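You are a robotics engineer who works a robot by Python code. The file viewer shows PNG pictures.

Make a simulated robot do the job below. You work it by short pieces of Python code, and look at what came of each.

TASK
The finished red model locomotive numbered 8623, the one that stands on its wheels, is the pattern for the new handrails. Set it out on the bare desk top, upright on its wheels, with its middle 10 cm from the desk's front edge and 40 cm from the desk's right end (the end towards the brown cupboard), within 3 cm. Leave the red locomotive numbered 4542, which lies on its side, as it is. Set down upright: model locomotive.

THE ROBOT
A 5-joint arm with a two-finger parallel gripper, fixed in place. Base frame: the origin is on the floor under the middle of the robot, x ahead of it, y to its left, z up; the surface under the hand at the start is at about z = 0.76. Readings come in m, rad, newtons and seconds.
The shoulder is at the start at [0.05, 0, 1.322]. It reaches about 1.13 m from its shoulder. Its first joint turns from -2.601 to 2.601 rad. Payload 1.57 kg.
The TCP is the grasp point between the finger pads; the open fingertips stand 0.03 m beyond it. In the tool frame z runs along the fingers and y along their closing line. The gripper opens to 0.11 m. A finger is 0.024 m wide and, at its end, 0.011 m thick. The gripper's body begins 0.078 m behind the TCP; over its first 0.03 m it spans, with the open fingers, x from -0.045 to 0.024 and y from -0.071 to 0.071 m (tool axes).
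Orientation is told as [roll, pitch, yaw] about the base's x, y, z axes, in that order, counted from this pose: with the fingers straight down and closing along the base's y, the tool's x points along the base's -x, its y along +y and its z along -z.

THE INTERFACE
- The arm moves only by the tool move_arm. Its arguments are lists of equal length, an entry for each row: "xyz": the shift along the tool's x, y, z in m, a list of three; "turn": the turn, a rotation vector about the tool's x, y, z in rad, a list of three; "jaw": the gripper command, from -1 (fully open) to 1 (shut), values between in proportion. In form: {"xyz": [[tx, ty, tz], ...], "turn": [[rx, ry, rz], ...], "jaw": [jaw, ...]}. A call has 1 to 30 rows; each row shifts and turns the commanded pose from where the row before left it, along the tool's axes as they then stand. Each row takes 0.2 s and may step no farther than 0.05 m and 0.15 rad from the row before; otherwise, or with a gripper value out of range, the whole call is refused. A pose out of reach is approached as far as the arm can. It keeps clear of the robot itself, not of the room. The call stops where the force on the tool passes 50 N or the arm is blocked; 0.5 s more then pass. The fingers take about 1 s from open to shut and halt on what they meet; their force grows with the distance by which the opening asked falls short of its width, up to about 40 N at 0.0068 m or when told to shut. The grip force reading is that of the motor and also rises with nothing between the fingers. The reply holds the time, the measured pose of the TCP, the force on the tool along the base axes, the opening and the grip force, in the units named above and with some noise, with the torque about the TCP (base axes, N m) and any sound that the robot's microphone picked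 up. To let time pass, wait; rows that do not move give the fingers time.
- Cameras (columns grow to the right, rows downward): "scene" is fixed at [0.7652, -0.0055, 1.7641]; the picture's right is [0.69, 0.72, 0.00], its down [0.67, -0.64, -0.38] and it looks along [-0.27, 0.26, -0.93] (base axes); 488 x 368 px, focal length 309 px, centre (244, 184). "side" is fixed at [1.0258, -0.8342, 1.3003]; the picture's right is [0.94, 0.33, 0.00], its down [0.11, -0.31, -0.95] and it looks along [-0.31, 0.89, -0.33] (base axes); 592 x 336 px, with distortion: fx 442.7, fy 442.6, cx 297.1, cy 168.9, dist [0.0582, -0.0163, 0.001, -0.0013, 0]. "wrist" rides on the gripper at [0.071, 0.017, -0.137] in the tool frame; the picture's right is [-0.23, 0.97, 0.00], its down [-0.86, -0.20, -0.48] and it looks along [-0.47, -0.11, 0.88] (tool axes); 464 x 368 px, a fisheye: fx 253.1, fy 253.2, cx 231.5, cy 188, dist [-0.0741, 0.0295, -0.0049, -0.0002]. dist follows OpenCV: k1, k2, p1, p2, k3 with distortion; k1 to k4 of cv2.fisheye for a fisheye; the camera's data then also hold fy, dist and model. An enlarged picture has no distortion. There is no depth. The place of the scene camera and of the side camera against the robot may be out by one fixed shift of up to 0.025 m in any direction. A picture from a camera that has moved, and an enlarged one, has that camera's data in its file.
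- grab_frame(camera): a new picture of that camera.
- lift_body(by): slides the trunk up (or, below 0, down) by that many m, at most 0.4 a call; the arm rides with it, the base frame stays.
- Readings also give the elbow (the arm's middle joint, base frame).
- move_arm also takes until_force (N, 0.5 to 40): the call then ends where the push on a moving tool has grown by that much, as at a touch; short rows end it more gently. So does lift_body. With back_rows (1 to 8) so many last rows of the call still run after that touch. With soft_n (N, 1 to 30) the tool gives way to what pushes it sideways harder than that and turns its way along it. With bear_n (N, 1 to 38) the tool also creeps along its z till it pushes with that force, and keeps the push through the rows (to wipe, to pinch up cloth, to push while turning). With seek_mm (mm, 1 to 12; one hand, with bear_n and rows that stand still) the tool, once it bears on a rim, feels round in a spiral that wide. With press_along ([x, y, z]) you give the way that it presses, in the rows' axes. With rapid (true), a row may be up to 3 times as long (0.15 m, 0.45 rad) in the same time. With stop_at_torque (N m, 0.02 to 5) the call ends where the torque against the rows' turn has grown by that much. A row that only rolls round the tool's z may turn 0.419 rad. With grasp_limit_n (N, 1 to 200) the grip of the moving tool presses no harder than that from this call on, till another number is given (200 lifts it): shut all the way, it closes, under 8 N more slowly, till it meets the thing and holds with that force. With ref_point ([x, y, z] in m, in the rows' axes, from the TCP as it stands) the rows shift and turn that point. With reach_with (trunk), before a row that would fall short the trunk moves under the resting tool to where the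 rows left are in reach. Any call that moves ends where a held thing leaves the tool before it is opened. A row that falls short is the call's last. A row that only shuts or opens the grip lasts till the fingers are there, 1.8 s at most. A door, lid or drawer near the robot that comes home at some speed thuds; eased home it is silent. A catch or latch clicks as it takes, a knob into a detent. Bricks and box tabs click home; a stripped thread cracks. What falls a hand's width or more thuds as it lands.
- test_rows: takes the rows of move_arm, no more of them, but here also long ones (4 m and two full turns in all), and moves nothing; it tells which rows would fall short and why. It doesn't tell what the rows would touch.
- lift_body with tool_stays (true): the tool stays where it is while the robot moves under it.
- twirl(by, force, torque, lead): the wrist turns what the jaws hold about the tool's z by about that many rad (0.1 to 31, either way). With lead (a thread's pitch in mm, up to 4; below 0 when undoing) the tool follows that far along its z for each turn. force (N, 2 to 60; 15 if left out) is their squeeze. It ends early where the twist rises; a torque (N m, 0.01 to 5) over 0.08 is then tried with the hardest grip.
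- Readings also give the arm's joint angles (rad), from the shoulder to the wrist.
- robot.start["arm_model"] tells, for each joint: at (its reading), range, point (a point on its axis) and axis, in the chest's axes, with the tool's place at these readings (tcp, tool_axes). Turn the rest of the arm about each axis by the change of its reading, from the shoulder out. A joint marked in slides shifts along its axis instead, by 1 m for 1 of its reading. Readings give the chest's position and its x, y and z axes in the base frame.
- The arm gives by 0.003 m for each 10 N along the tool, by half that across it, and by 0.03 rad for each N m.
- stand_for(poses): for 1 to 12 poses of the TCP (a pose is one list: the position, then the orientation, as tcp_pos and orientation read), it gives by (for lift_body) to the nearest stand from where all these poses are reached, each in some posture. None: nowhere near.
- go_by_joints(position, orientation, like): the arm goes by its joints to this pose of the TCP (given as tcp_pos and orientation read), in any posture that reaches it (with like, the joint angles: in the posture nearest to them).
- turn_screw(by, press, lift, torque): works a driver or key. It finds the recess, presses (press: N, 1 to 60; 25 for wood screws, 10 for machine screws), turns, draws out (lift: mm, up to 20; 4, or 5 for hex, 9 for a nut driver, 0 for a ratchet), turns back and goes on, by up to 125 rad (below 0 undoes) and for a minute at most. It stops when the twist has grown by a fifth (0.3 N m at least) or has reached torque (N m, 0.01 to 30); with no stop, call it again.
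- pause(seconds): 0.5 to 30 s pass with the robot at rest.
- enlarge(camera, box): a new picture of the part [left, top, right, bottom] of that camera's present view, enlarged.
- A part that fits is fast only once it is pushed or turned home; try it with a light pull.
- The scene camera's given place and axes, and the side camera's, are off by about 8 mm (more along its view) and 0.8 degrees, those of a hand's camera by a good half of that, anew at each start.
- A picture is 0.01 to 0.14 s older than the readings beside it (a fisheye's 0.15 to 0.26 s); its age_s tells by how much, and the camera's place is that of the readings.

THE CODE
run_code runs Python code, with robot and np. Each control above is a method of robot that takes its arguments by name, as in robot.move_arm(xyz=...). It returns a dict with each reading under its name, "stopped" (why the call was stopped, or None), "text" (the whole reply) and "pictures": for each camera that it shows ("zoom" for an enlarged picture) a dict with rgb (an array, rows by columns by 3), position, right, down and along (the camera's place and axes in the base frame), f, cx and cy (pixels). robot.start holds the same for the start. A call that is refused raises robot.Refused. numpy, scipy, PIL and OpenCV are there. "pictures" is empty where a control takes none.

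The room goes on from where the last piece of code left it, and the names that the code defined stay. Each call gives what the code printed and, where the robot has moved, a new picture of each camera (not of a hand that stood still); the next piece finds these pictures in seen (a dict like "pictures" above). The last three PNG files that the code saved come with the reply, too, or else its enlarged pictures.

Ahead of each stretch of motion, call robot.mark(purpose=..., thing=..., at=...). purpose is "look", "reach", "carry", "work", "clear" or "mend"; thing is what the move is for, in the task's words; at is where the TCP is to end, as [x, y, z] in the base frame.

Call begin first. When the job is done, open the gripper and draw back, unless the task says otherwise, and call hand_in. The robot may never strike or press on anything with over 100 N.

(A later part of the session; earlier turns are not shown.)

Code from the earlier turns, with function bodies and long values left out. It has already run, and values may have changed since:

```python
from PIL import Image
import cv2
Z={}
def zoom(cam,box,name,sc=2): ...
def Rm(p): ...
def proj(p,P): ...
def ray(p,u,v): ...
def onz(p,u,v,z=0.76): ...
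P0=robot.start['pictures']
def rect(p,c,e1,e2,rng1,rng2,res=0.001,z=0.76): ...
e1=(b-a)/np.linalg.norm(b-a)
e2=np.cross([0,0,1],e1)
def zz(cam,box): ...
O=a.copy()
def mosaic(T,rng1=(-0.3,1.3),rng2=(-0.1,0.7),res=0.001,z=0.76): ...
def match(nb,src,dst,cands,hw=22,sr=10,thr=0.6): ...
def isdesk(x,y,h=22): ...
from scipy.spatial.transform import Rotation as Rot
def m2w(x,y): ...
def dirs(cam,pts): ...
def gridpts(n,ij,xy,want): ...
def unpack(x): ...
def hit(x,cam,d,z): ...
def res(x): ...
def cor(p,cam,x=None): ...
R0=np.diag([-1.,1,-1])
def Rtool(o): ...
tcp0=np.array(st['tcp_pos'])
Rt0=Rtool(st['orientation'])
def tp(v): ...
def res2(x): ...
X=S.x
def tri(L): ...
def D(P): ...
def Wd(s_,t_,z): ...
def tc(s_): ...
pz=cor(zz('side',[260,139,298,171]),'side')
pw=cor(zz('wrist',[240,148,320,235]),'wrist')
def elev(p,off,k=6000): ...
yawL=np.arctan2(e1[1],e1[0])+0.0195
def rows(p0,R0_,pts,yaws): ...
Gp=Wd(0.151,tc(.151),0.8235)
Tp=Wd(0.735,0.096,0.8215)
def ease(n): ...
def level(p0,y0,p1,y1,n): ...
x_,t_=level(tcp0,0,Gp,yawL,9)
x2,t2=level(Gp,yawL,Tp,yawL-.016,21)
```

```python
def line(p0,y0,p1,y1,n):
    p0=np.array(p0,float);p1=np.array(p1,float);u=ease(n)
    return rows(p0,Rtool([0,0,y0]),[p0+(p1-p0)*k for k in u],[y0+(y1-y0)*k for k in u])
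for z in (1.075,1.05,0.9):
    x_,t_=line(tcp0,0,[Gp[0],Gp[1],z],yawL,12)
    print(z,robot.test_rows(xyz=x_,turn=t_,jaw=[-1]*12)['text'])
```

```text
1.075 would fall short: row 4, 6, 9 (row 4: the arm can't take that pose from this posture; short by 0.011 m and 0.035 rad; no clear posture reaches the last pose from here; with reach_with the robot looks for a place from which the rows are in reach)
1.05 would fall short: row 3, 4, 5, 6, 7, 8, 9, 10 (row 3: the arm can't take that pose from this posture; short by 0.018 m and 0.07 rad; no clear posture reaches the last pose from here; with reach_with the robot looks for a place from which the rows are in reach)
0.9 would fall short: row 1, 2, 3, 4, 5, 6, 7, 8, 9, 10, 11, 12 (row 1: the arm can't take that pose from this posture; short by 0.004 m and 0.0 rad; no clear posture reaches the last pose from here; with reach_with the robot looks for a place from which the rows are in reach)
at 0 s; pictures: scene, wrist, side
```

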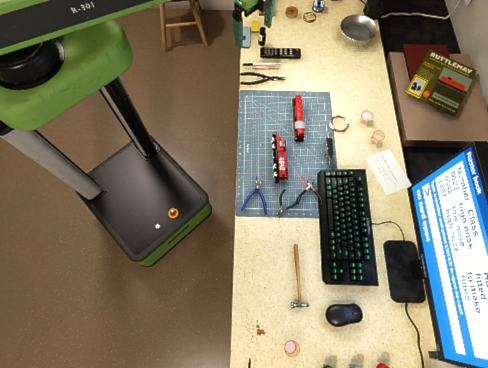

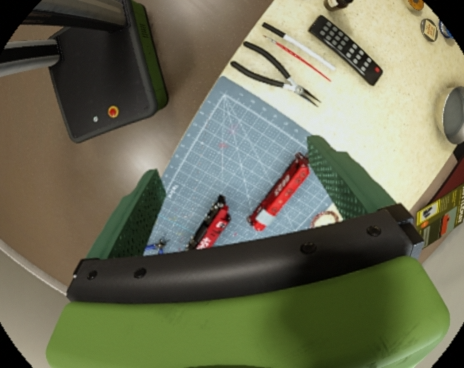

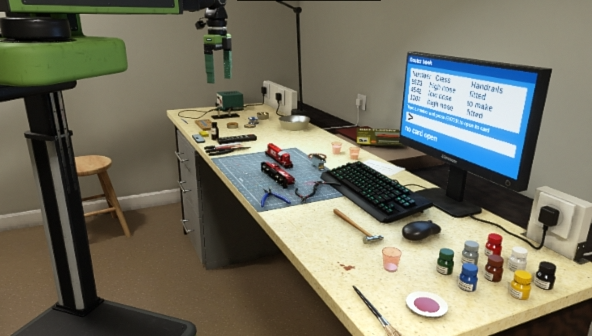

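```python
robot.mark(purpose='reach',thing='red model locomotive 8623',at=[float(v) for v in Gp])
x_,t_=level(tcp0,0,Gp,yawL,9)
r=robot.move_arm(xyz=x_,turn=t_,jaw=[float(v) for v in -1+ease(9)]); print(r['text'])
if r['stopped'] is None and np.linalg.norm(np.array(r['tcp_pos'][:2])-Gp[:2])<0.01:
    r=robot.lift_body(by=float(0.865-r['tcp_pos'][2])); print(r['text'])
print(Gp,yawL)
zoom('side',[235,110,325,175],'s3'); zoom('scene',[262,75,342,150],'c3')
```

```text
t: 1.2
tcp_pos: [0.2415, 0.5494, 1.0845]
orientation: [-0.001, 0.001, -0.071]
force: [-0.9, 0.8, 0.3]
moment: [0.01, -0.02, 0.03]
width: 0.0875
grasp_force: 0.1
joint angles: [-1.232, 0.0, 0.0, 0.063, 0.0, -1.574, 1.306]
elbow: [0.2117, 0.4547, 1.3224]
joints allow a turn about the tool's z of: [1.571, -4.189]
the wrist leant on something, up to 24 N
trunk travel left (down, up): [-0.817, 0.153]
chest position: [-0.0008, -0.001, 1.3214]
chest axes: [[1.0, 0.0, 0.0007], [0.0, 1.0, 0.0005], [-0.0007, -0.0005, 1.0]]
stops so far: 1
stopped in row 4: the arm was blocked (hand on something outside); the commanded pose is now the measured one
[0.4246 0.597  0.8235] -0.7710108358461264
s3 (335, 592, 3) {'f': 2278.4, 'cx': 383.6, 'cy': 303.0}
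c3 (368, 488, 3) {'f': 1516.0, 'cx': -40.6, 'cy': 534.8}
at 1 s; pictures: scene, wrist, side, s3.png, c3.png
```

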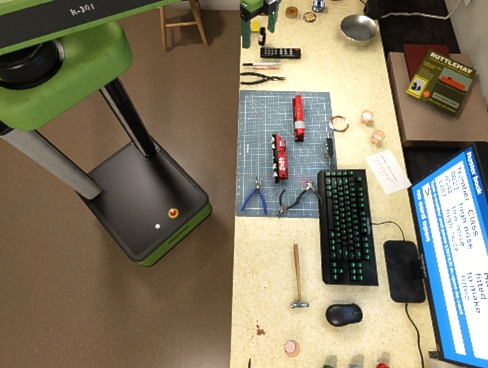

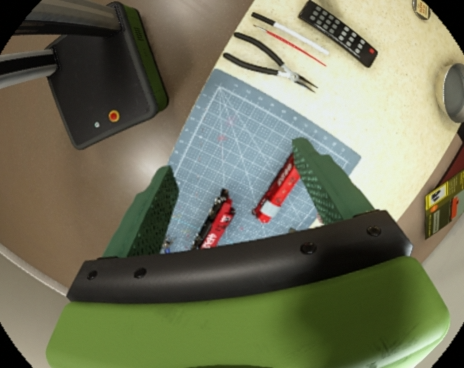

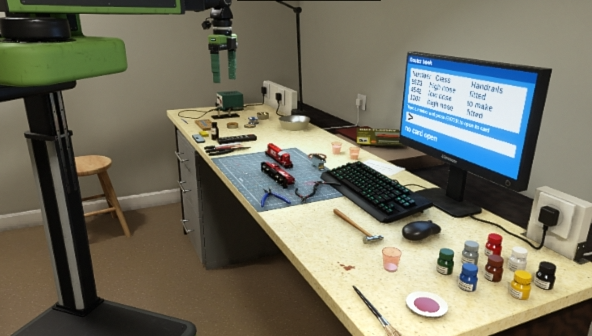

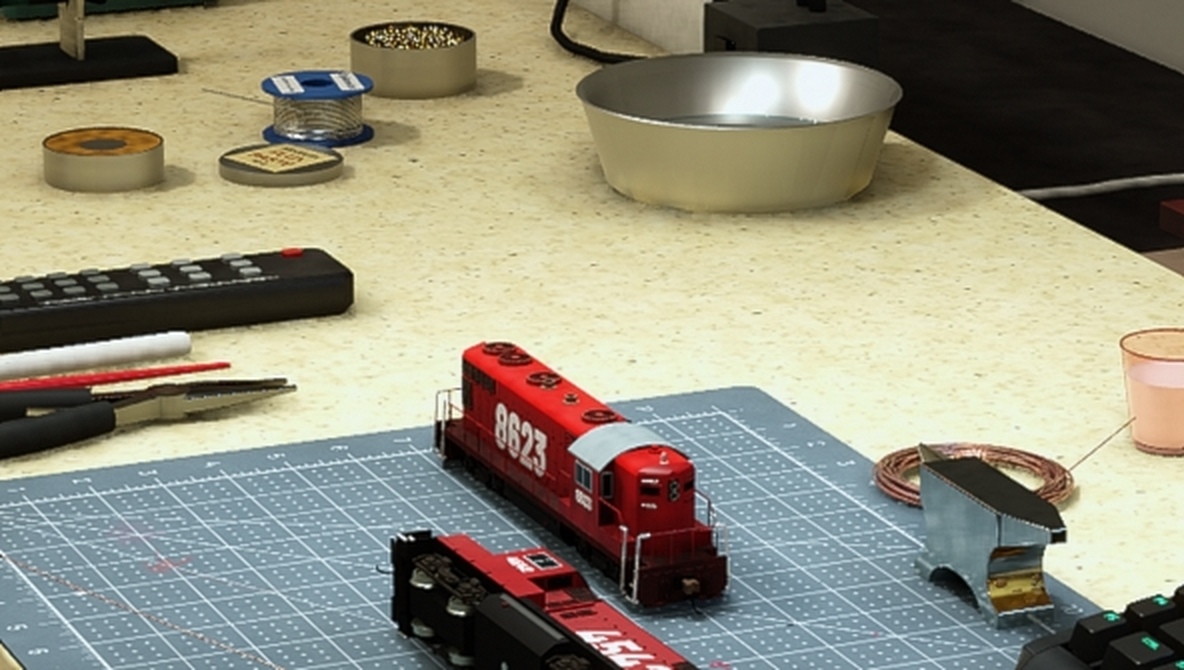

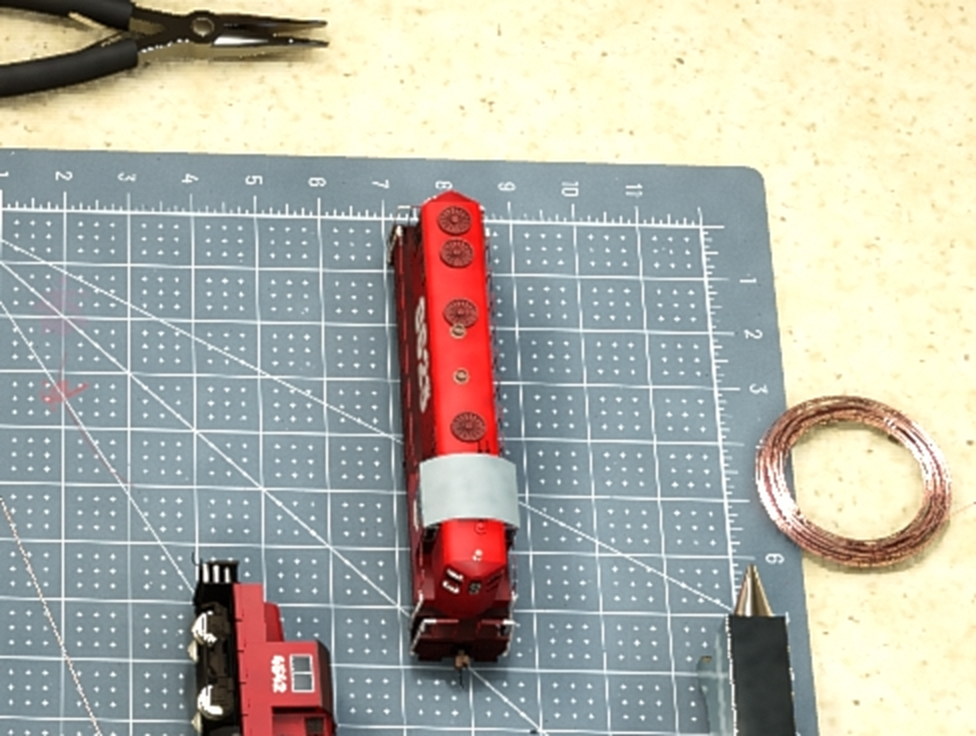

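```python
zoom('side',[170,0,400,130],'l1'); zoom('side',[190,0,290,56],'l2')
a0=P0['side']['rgb'][0:40,170:400]; a1=robot.grab_frame(camera='side')['pictures']['side']['rgb'][0:40,170:400]
Image.fromarray(np.vstack([a0,a1])).resize((230*6,80*6),Image.LANCZOS).save('l3.png')
```

```text
l1 (335, 592, 3) {'f': 1144.6, 'cx': 326.5, 'cy': 433.2}
l2 (335, 592, 3) {'f': 2638.3, 'cx': 633.2, 'cy': 998.6}
at 1 s; pictures: l1.png, l2.png, l3.png
```

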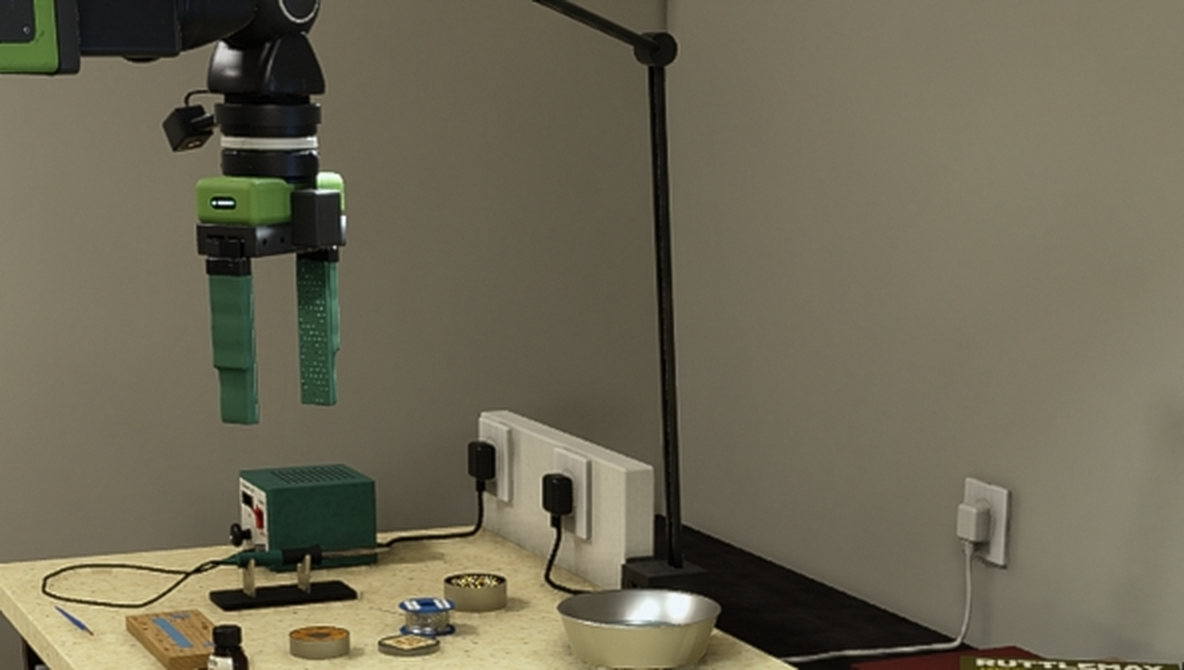

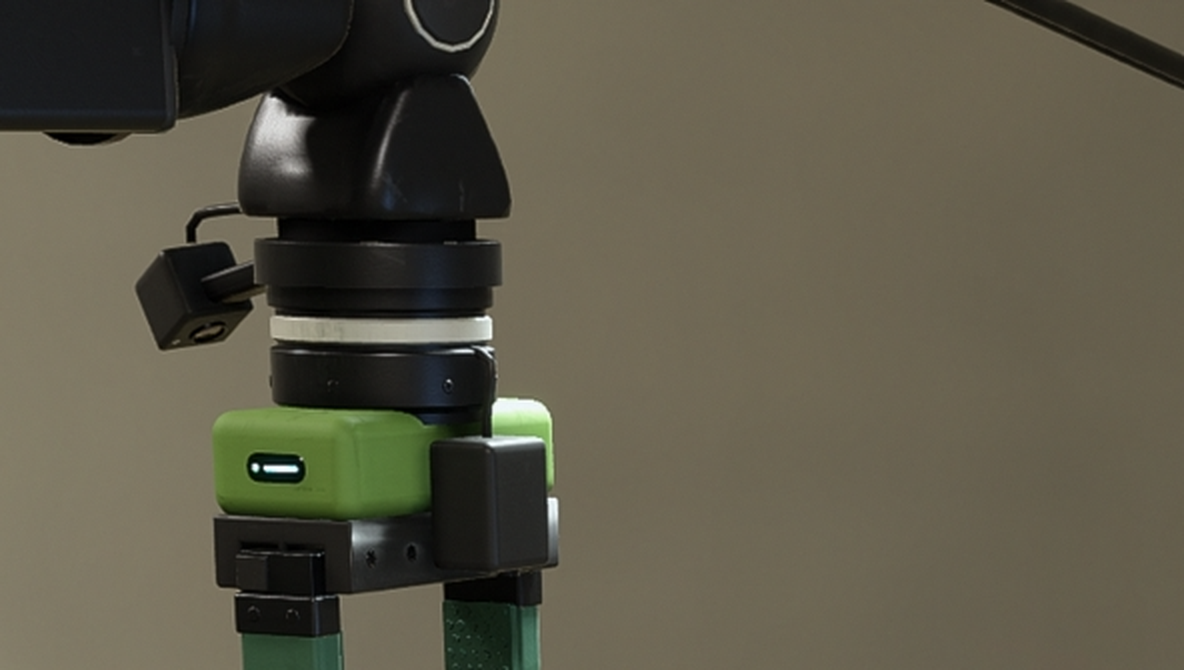

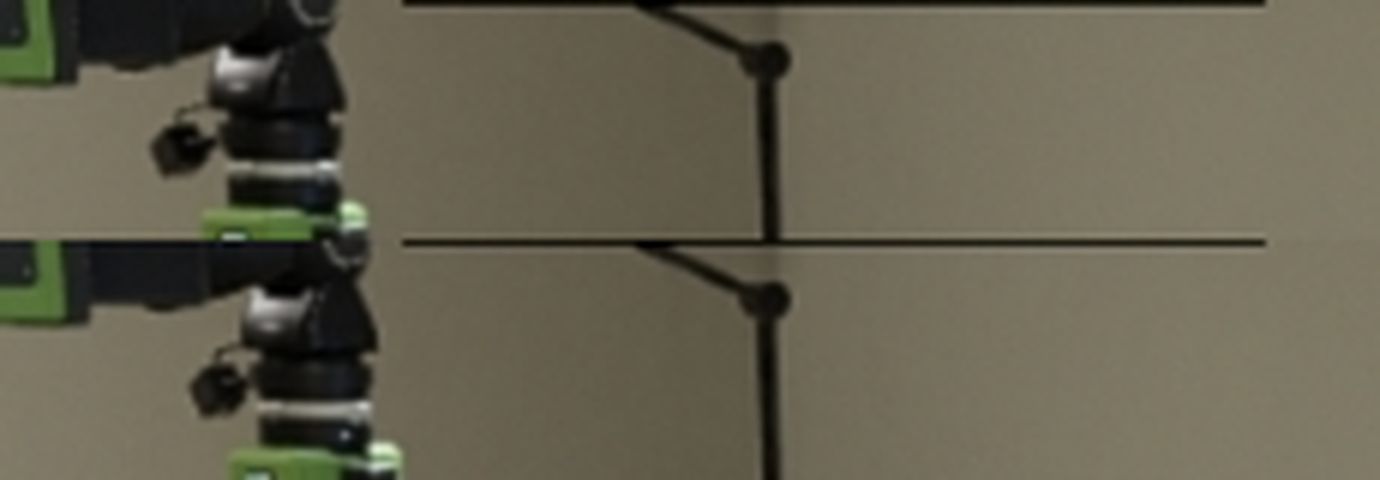

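```python
p=np.array(r['tcp_pos']); y=r['orientation'][2]
pb=p+(tcp0-p)*0.9
robot.mark(purpose='mend',thing='ease the wrist off the overhead obstacle',at=[float(v) for v in pb])
# level the hand exactly while easing back
Rn=Rtool(r['orientation'])
u=ease(3)
x_,t_=rows(p,Rn,[np.array([*(p+(pb-p)*k)[:2],p[2]]) for k in u],[y]*3)
jw=1-2*0.0875/0.11
r=robot.move_arm(xyz=x_,turn=t_,jaw=[jw]*3); print(r['text'])
if r['stopped'] is None:
    robot.mark(purpose='reach',thing='red model locomotive 8623',at=[float(v) for v in Gp])
    r=robot.lift_body(by=float(0.875-r['tcp_pos'][2])); print(r['text'])
zoom('side',[100,0,400,170],'l1'); zoom('scene',[120,0,360,180],'l2')
```

```text
t: 2.3
tcp_pos: [0.2275, 0.5467, 1.085]
orientation: [-0.001, 0.001, -0.071]
force: [0.1, 0.5, -0.4]
moment: [0.0, 0.01, 0.01]
width: 0.0875
grasp_force: 0.0
joint angles: [-1.257, 0.0, 0.0, 0.054, 0.0, -1.573, 1.328]
elbow: [0.1965, 0.4516, 1.3237]
joints allow a turn about the tool's z of: [1.571, -4.189]
the wrist leant on something, up to 20 N
trunk travel left (down, up): [-0.817, 0.153]
chest position: [-0.0006, 0.0006, 1.3218]
chest axes: [[1.0, 0.0, 0.0001], [0.0, 1.0, -0.0001], [-0.0001, 0.0001, 1.0]]
stops so far: 1
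t: 5.1
tcp_pos: [0.2279, 0.5455, 0.8741]
orientation: [-0.001, 0.001, -0.071]
force: [-0.8, 0.5, -0.1]
moment: [0.01, 0.02, -0.01]
width: 0.0875
grasp_force: 0.1
joint angles: [-1.257, 0.0, 0.0, 0.054, 0.0, -1.573, 1.328]
elbow: [0.1956, 0.4526, 1.1132]
trunk travel left (down, up): [-0.607, 0.363]
chest position: [-0.0009, 0.0002, 1.1107]
chest axes: [[1.0, 0.0, 0.0002], [0.0, 1.0, 0.0], [-0.0002, 0.0, 1.0]]
stops so far: 1
l1 (335, 592, 3) {'f': 878.0, 'cx': 387.2, 'cy': 332.3}
l2 (368, 488, 3) {'f': 628.2, 'cx': 252.1, 'cy': 374.1}
at 5 s; pictures: scene, wrist, side, l1.png, l2.png
```

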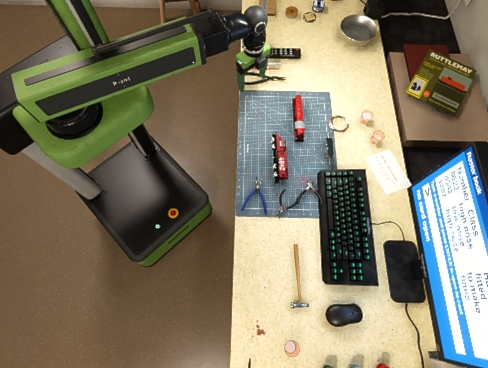

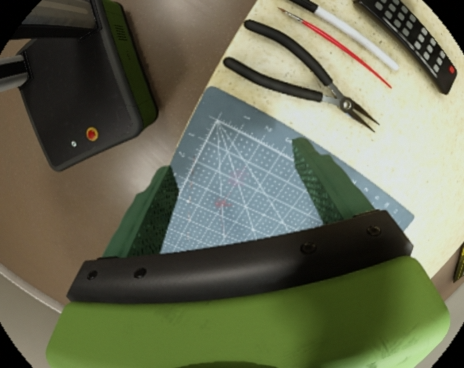

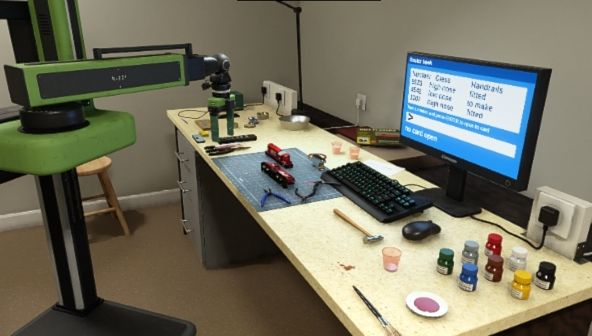

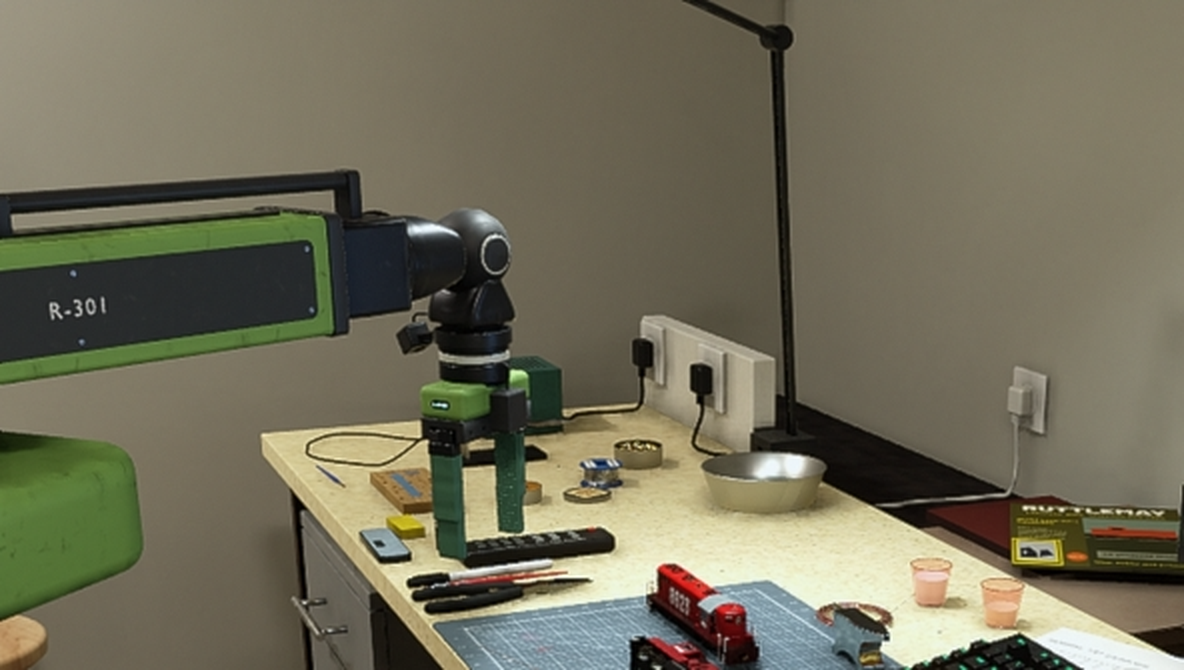

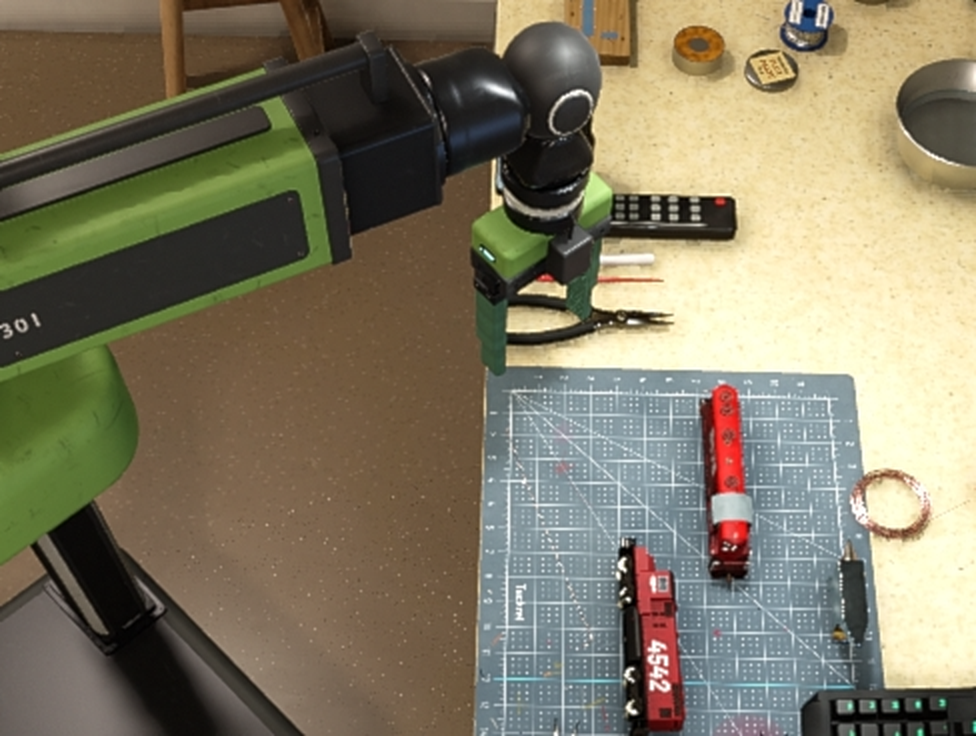

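```python
robot.mark(purpose='reach',thing='red model locomotive 8623',at=[float(v) for v in Gp])
x_,t_=level([0.2277,0.5460],-0.071,Gp,yawL,9)
J=[float(v) for v in jw+(0.05-jw)*ease(9)]
print(robot.test_rows(xyz=x_,turn=t_,jaw=J)['text'])
r=robot.move_arm(xyz=x_,turn=t_,jaw=J); print(r['text']); jw=0.05
print(Gp,yawL,D(np.array(r['tcp_pos'])))
zoom('side',[235,105,325,175],'s3'); zoom('scene',[262,65,352,150],'c3'); zoom('wrist',[150,80,330,260],'w3')
```

```text
every row is in reach
t: 7.3
tcp_pos: [0.4255, 0.5976, 0.8746]
orientation: [-0.004, 0.0, -0.768]
force: [0.1, -0.7, 0.0]
moment: [0.01, 0.0, -0.02]
width: 0.0537
grasp_force: 0.0
joint angles: [-1.011, 0.0, 0.0, 0.187, 0.002, -1.576, 1.777]
elbow: [0.3719, 0.5147, 1.1114]
joints allow a turn about the tool's z of: [1.222, -4.712]
trunk travel left (down, up): [-0.607, 0.363]
chest position: [-0.0009, 0.0003, 1.111]
chest axes: [[1.0, 0.0, 0.0001], [0.0, 1.0, 0.0], [-0.0001, 0.0, 1.0]]
stops so far: 1
[0.4246 0.597  0.8235] -0.7710108358461264 [0.1512 0.218  0.8746]
s3 (335, 592, 3) {'f': 2115.8, 'cx': 377.3, 'cy': 305.2}
c3 (368, 488, 3) {'f': 1337.7, 'cx': -28.8, 'cy': 515.2}
w3 (464, 464, 3) {'f': 567.4, 'cx': 207.2, 'cy': 283.1}
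at 7 s; pictures: scene, wrist, side, s3.png, c3.png, w3.png
```

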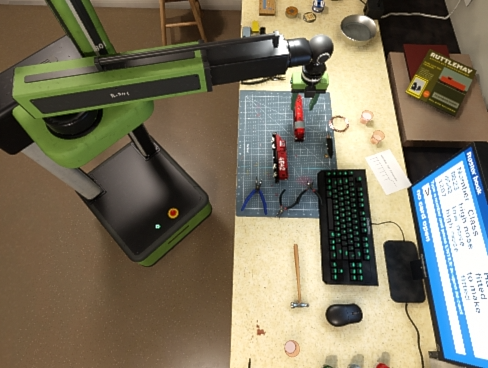

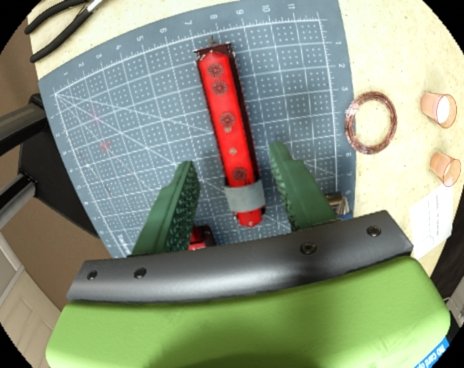

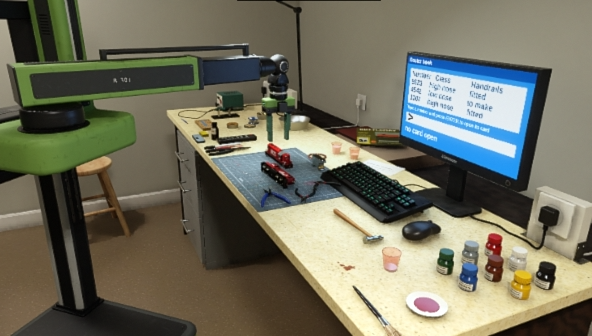

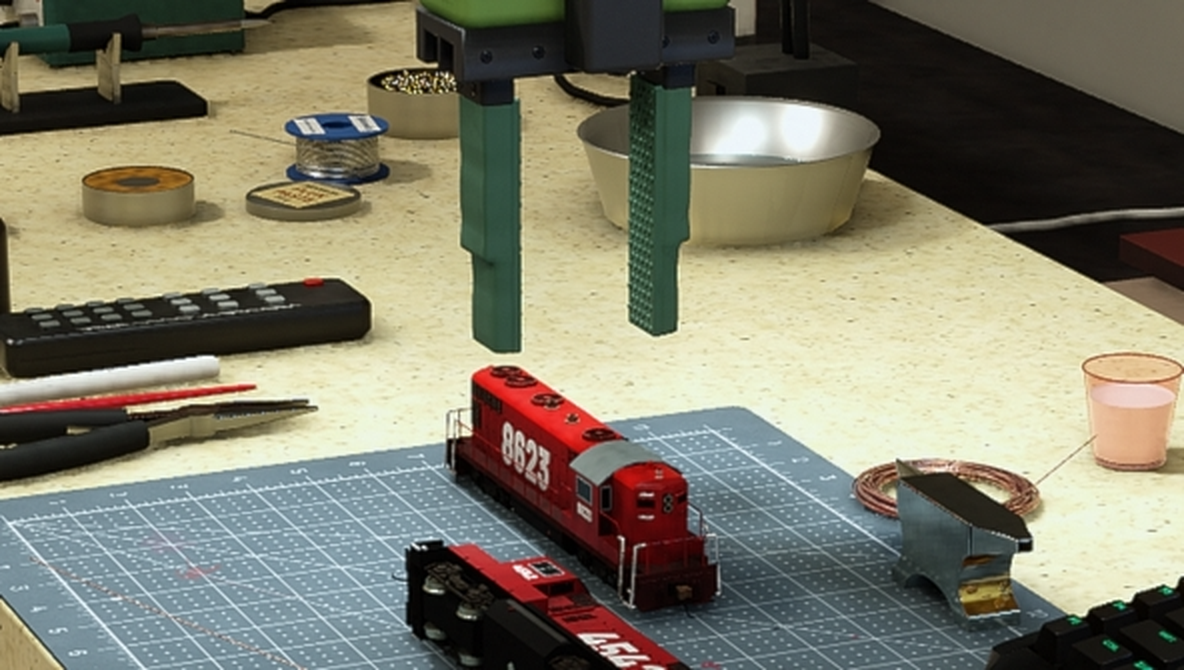

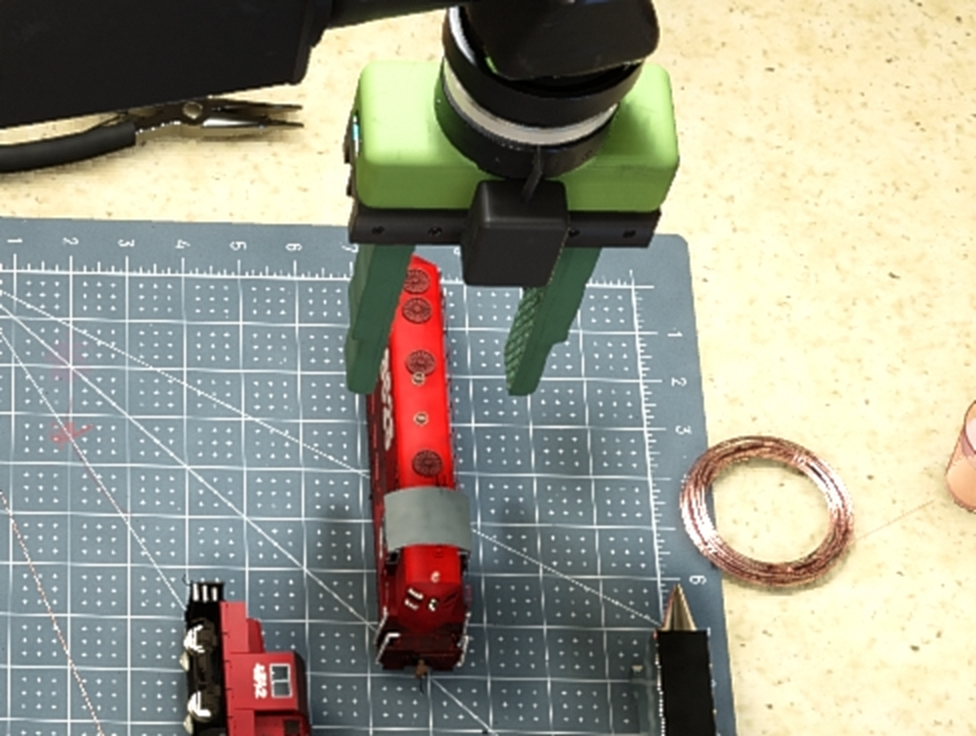

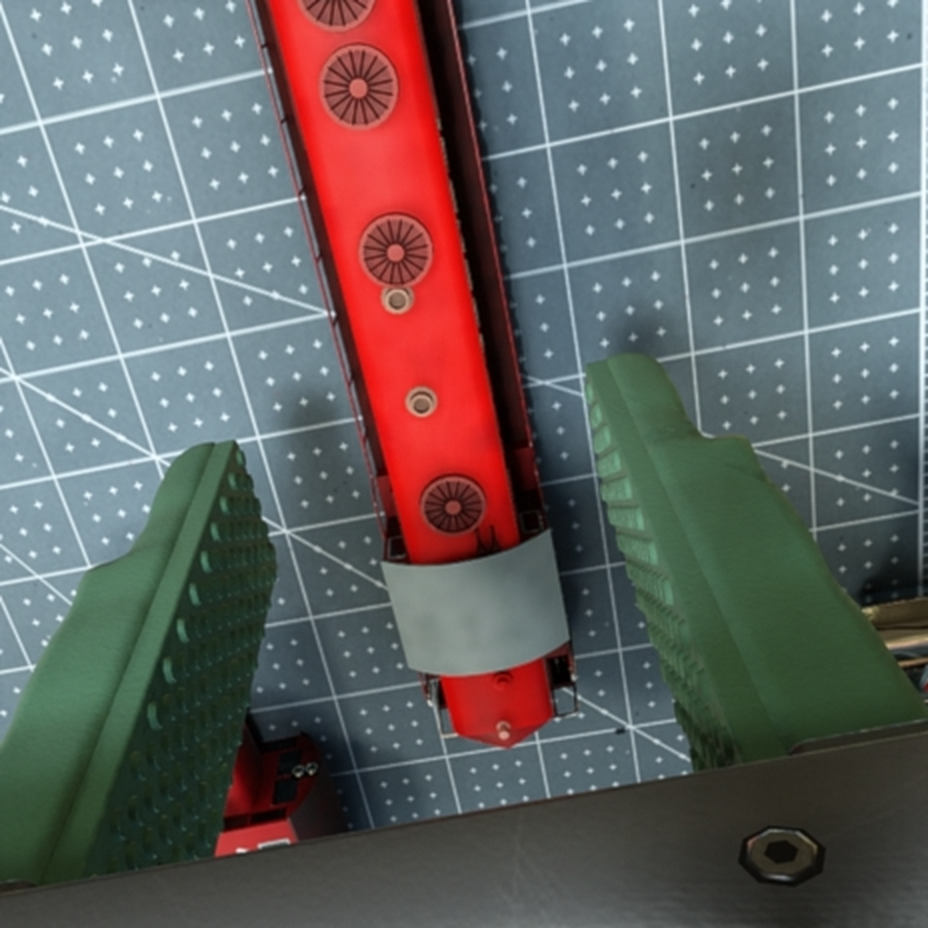

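```python
c3=cor(Z['c3'],'scene'); s3=cor(Z['s3'],'side')
for n,uc,us in [('near inner',(372,392),(521,351)),('near outer',(348,391),(494,353)),('far inner',(507,394),(652,335)),('far outer',(532,394),(678,330))]:
    P,e=tri([(c3,uc[0]/2-.25,uc[1]/2-.25),(s3,us[0]/2-.25,us[1]/2-.25)]); print(n,D(P),e)
def corw(p,o):
    Rn=Rtool(o)@Rt0.T; t,rv=unpack(X)['wrist']; q=dict(p); R=Rot.from_rotvec(Rn@rv)
    q['position']=np.array(p['position'])+Rn@t
    for k in('right','down','along'): q[k]=R.apply(np.array(p[k],float))
    return q
w3=corw(Z['w3'],r['orientation'])
for n,u,z in [('fan2',(358,88),.8125),('fan3',(395,252),.8125),('fan4',(453,508),.8125),('tipL',(235,441),.8446),('tipR',(586,364),.8446)]:
    print(n,D(onz(w3,u[0]/2-.25,u[1]/2-.25,z)))
```

```text
near inner [0.1622 0.1899 0.845 ] [0.0003, 0.0003]
near outer [0.162  0.1796 0.8452] [0.0003, 0.0003]
far inner [0.1611 0.2447 0.8448] [0.0001, 0.0001]
far outer [0.1617 0.255  0.8458] [0.0004, 0.0004]
fan2 [0.0964 0.2172 0.8125]
fan3 [0.1233 0.2176 0.8125]
fan4 [0.1737 0.2184 0.8125]
tipL [0.1399 0.189  0.8446]
tipR [0.1383 0.2449 0.8446]
at 7 s; pictures: none, as the robot has not moved
```

```python
r=robot.lift_body(by=-0.051); print(r['text'])
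if r['stopped'] is None:
    r=robot.move_arm(xyz=[[0,0,0]],turn=[[0,0,0]],jaw=[1],grasp_limit_n=15); print(r['text'])
zoom('side',[250,130,310,175],'s3'); zoom('wrist',[150,80,330,260],'w3')
```

```text
t: 8.3
tcp_pos: [0.425, 0.5979, 0.8229]
orientation: [-0.005, -0.001, -0.766]
force: [0.1, -0.9, 0.6]
moment: [0.01, 0.01, -0.01]
width: 0.0537
grasp_force: 0.1
joint angles: [-1.011, 0.0, 0.0, 0.187, 0.002, -1.574, 1.777]
elbow: [0.3726, 0.5142, 1.0626]
trunk travel left (down, up): [-0.556, 0.414]
chest position: [-0.0001, 0.0012, 1.0612]
chest axes: [[1.0, 0.0, 0.0001], [0.0, 1.0, -0.0001], [-0.0001, 0.0001, 1.0]]
stops so far: 1
t: 11.1
tcp_pos: [0.425, 0.5974, 0.8233]
orientation: [-0.004, -0.002, -0.775]
force: [0.8, -0.4, -0.3]
mean force: [0.01, -0.12, -0.19]
moment: [0.04, -0.01, 0.0]
width: 0.0223
grasp_force: 12.9
joint angles: [-1.011, 0.0, 0.0, 0.187, 0.0, -1.574, 1.785]
elbow: [0.372, 0.5147, 1.0616]
joints allow a turn about the tool's z of: [1.222, -4.712]
trunk travel left (down, up): [-0.556, 0.414]
chest position: [0.0, 0.0012, 1.0617]
chest axes: [[1.0, 0.0, 0.0001], [0.0, 1.0, -0.0001], [-0.0001, 0.0001, 1.0]]
stops so far: 1
s3 (335, 592, 3) {'f': 3289.2, 'cx': 422.8, 'cy': 289.0}
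w3 (464, 464, 3) {'f': 567.4, 'cx': 207.2, 'cy': 283.1}
at 11 s; pictures: scene, wrist, side, s3.png, w3.png
```

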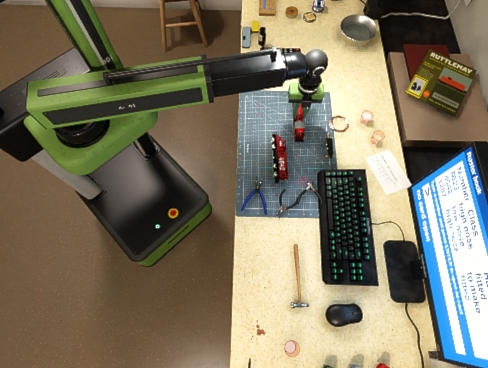

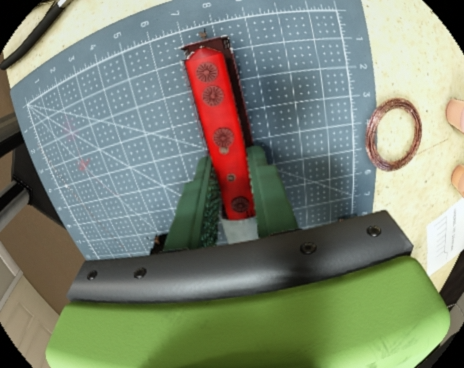

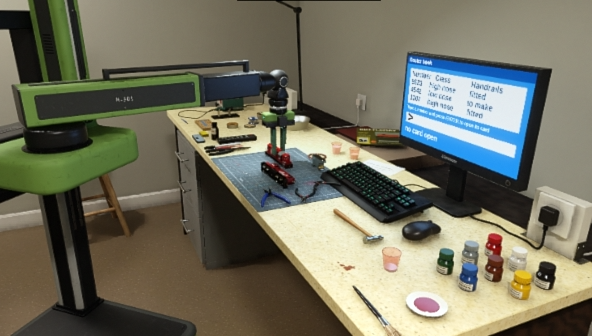

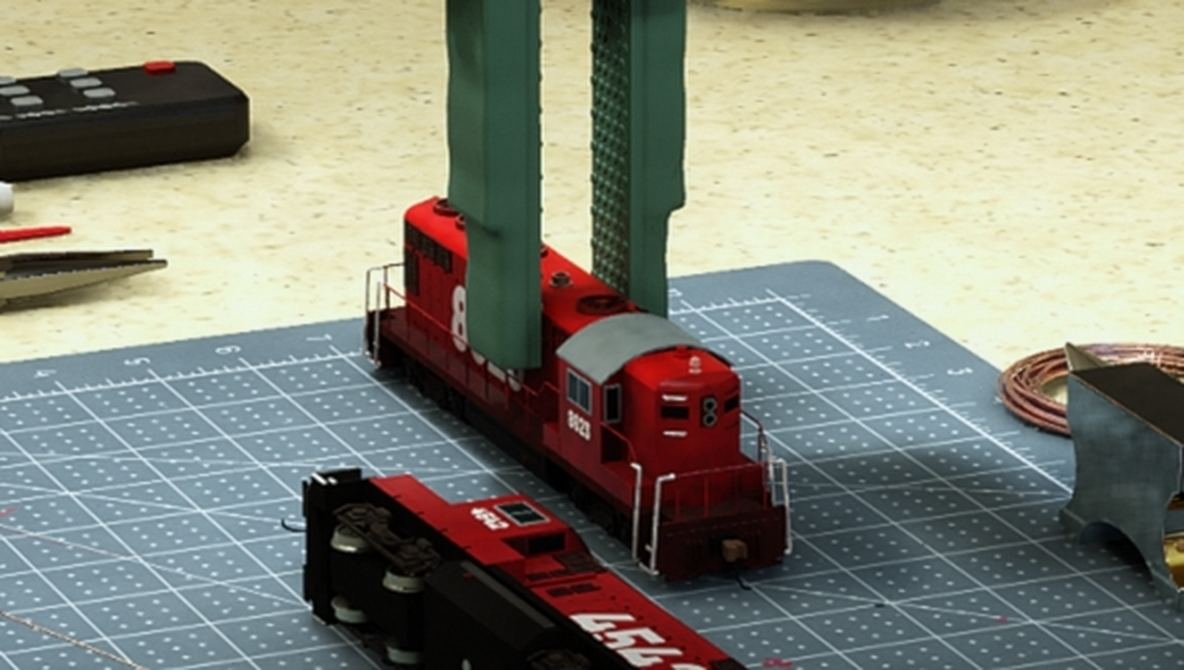

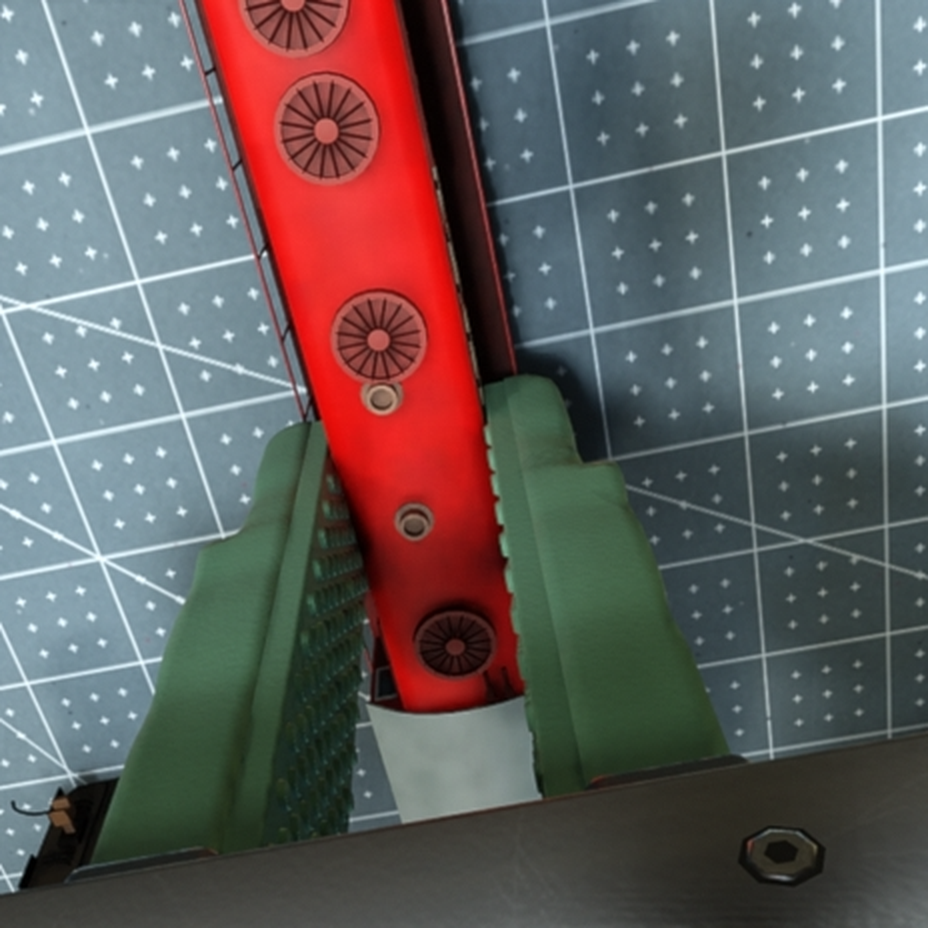

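```python
Tp=Wd(0.735,0.096,0.8212)
robot.mark(purpose='carry',thing='red model locomotive 8623',at=[float(v) for v in Tp])
r=robot.lift_body(by=0.07); print(r['text'])
zoom('side',[245,108,325,175],'s3'); zoom('wrist',[150,80,330,260],'w4')
```

```text
t: 12.6
tcp_pos: [0.4252, 0.5992, 0.8942]
orientation: [-0.004, -0.002, -0.775]
force: [-0.1, 0.2, -3.6]
moment: [0.0, 0.0, 0.02]
width: 0.0223
grasp_force: 12.9
joint angles: [-1.011, 0.0, 0.0, 0.187, 0.0, -1.574, 1.785]
elbow: [0.3724, 0.5154, 1.13]
trunk travel left (down, up): [-0.626, 0.344]
chest position: [0.0006, 0.0004, 1.1324]
chest axes: [[1.0, 0.0, 0.0], [0.0, 1.0, -0.0003], [0.0, 0.0003, 1.0]]
stops so far: 1
s3 (335, 592, 3) {'f': 2209.9, 'cx': 356.2, 'cy': 303.9}
w4 (464, 464, 3) {'f': 567.4, 'cx': 207.2, 'cy': 283.1}
at 13 s; pictures: scene, wrist, side, s3.png, w4.png
```

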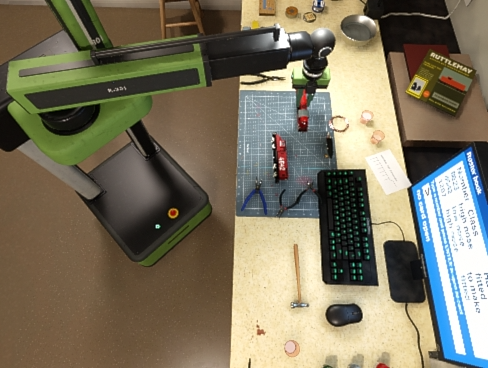

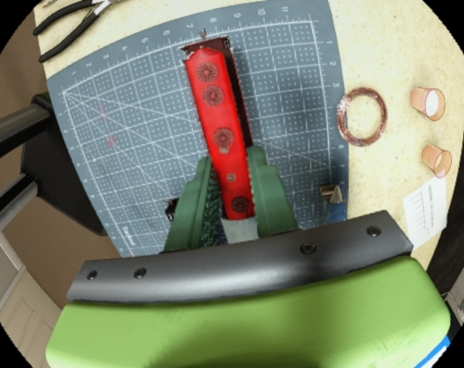

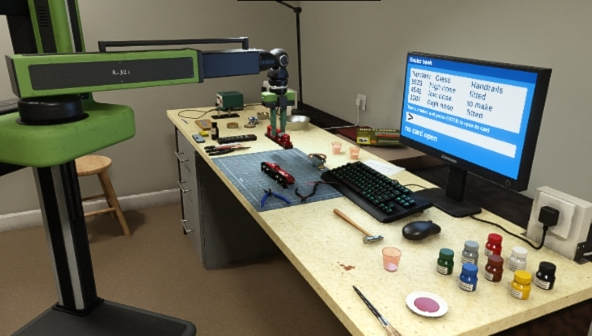

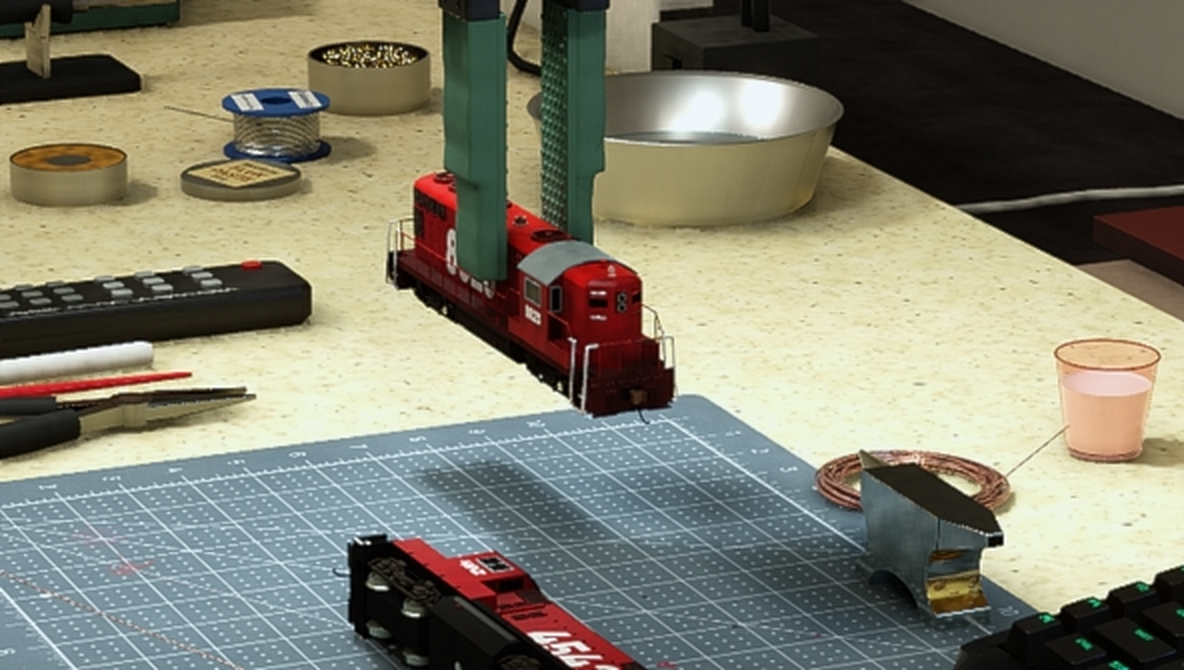

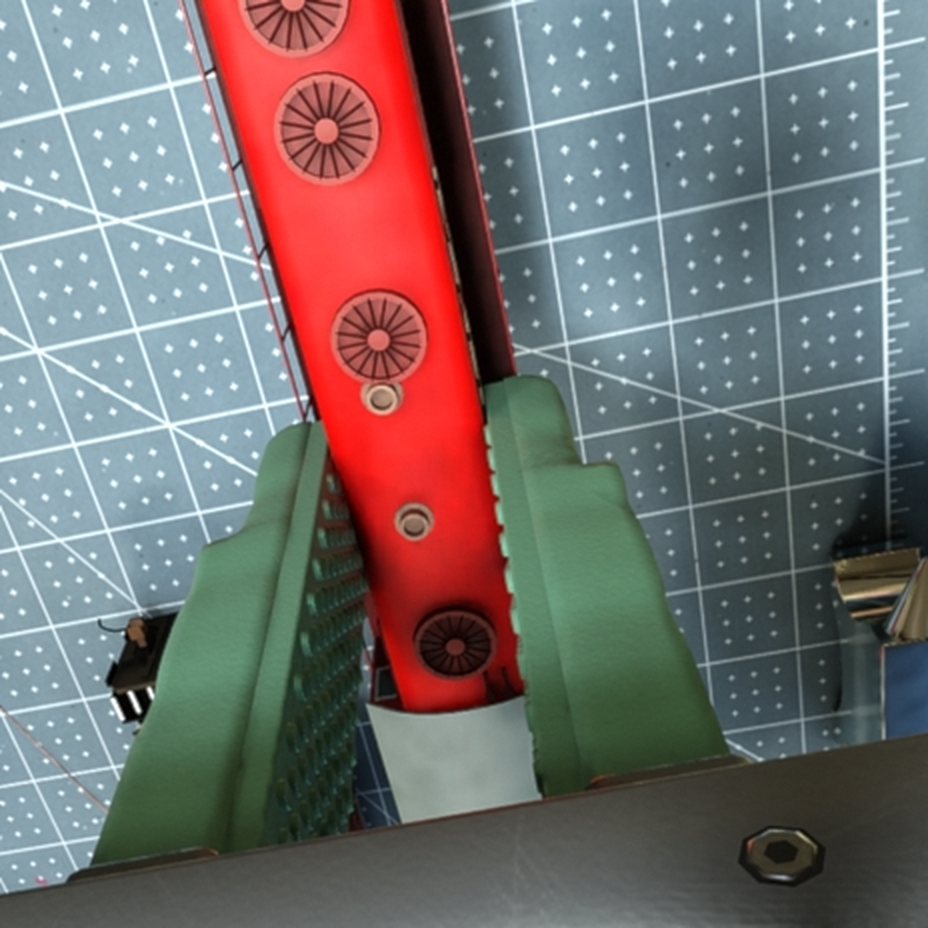

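```python
yawT=-0.787
x_,t_=level([0.4251,0.598],-0.773,Tp,yawT,22)
tr=robot.test_rows(xyz=x_,turn=t_,jaw=[1]*22)['text']; print(tr,np.linalg.norm(x_,axis=1).max())
if 'every row' in tr:
    r=robot.move_arm(xyz=x_,turn=t_,jaw=[1]*22); print(r['text'])
    print(Tp,D(np.array(r['tcp_pos'])))
    zoom('side',[255,165,425,285],'s3'); zoom('wrist',[150,80,330,260],'w4'); zoom('scene',[205,215,345,355],'c3')
```

```text
would fall short: row 16 (row 16: the arm can't take that pose from this posture; short by 0.022 m and 0.0 rad; another posture of the arm reaches the last pose; with reach_with the robot looks for a place from which the rows are in reach) 0.04247933399338304
at 13 s; pictures: scene, wrist, side
```

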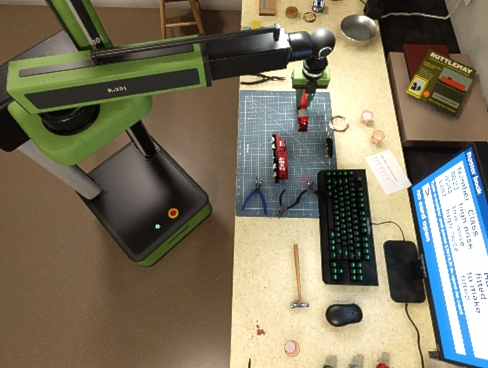

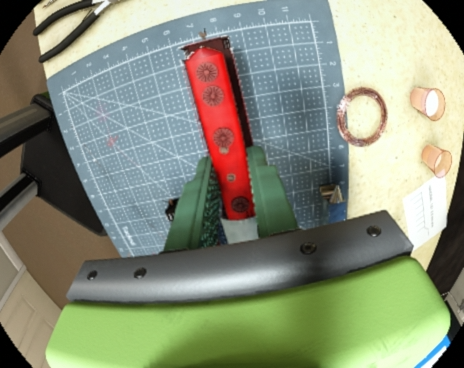

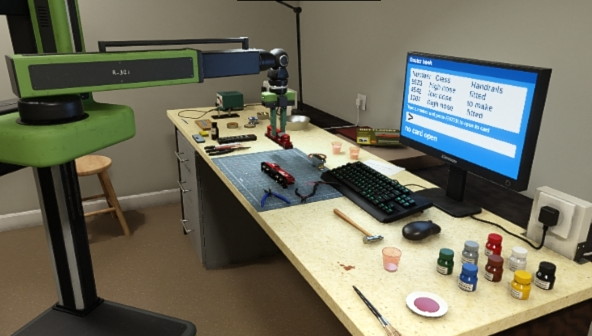

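```python
def carry(tilt,n,dz=0):
    u=ease(n); p=np.array([0.4251,0.598,0]); p0=p.copy(); p1=np.array([Tp[0],Tp[1],dz]); R=Rtool([tilt[0],tilt[1],-0.773]); xs=[];ts=[]
    for k in u:
        q=p0+(p1-p0)*k; Rn=Rtool([tilt[0],tilt[1],-0.773+(yawT+0.773)*k])
        xs.append((R.T@(q-p)).tolist()); ts.append(Rot.from_matrix(R.T@Rn).as_rotvec().tolist()); p=q;R=Rn
    return xs,ts
for tilt in [(0,0),(-.004,-.002),(-.004,-.001),(-.004,0),(-.002,0),(0,-.001),(0,.001),(0,.002)]:
    for n in (22,26):
        x_,t_=carry(tilt,n); print(tilt,n,robot.test_rows(xyz=x_,turn=t_,jaw=[1]*n)['text'][:130])
```

```text
(0, 0) 22 would fall short: row 16 (row 16: the arm can't take that pose from this posture; short by 0.022 m and 0.0 rad; another posture of
(0, 0) 26 would fall short: row 16 (row 16: the arm can't take that pose from this posture; short by 0.011 m and 0.0 rad; another posture of
(-0.004, -0.002) 22 every row is in reach
(-0.004, -0.002) 26 every row is in reach
(-0.004, -0.001) 22 every row is in reach
(-0.004, -0.001) 26 every row is in reach
(-0.004, 0) 22 would fall short: row 16 (row 16: the arm can't take that pose from this posture; short by 0.022 m and 0.0 rad; another posture of
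(-0.004, 0) 26 would fall short: row 16 (row 16: the arm can't take that pose from this posture; short by 0.011 m and 0.0 rad; another posture of
(-0.002, 0) 22 would fall short: row 16 (row 16: the arm can't take that pose from this posture; short by 0.022 m and 0.0 rad; another posture of
(-0.002, 0) 26 would fall short: row 16 (row 16: the arm can't take that pose from this posture; short by 0.011 m and 0.0 rad; another posture of
(0, -0.001) 22 would fall short: row 16 (row 16: the arm can't take that pose from this posture; short by 0.022 m and 0.0 rad; another posture of
(0, -0.001) 26 would fall short: row 16 (row 16: the arm can't take that pose from this posture; short by 0.011 m and 0.0 rad; another posture of
(0, 0.001) 22 would fall short: row 16 (row 16: the arm can't take that pose from this posture; short by 0.022 m and 0.0 rad; another posture of
(0, 0.001) 26 would fall short: row 16 (row 16: the arm can't take that pose from this posture; short by 0.011 m and 0.0 rad; another posture of
(0, 0.002) 22 would fall short: row 14 (row 14: the arm can't take that pose from this posture; short by 0.021 m and 0.0 rad; no clear posture r
(0, 0.002) 26 would fall short: row 14 (row 14: the arm can't take that pose from this posture; short by 0.013 m and 0.0 rad; no clear posture r
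at 13 s; pictures: scene, wrist, side
```

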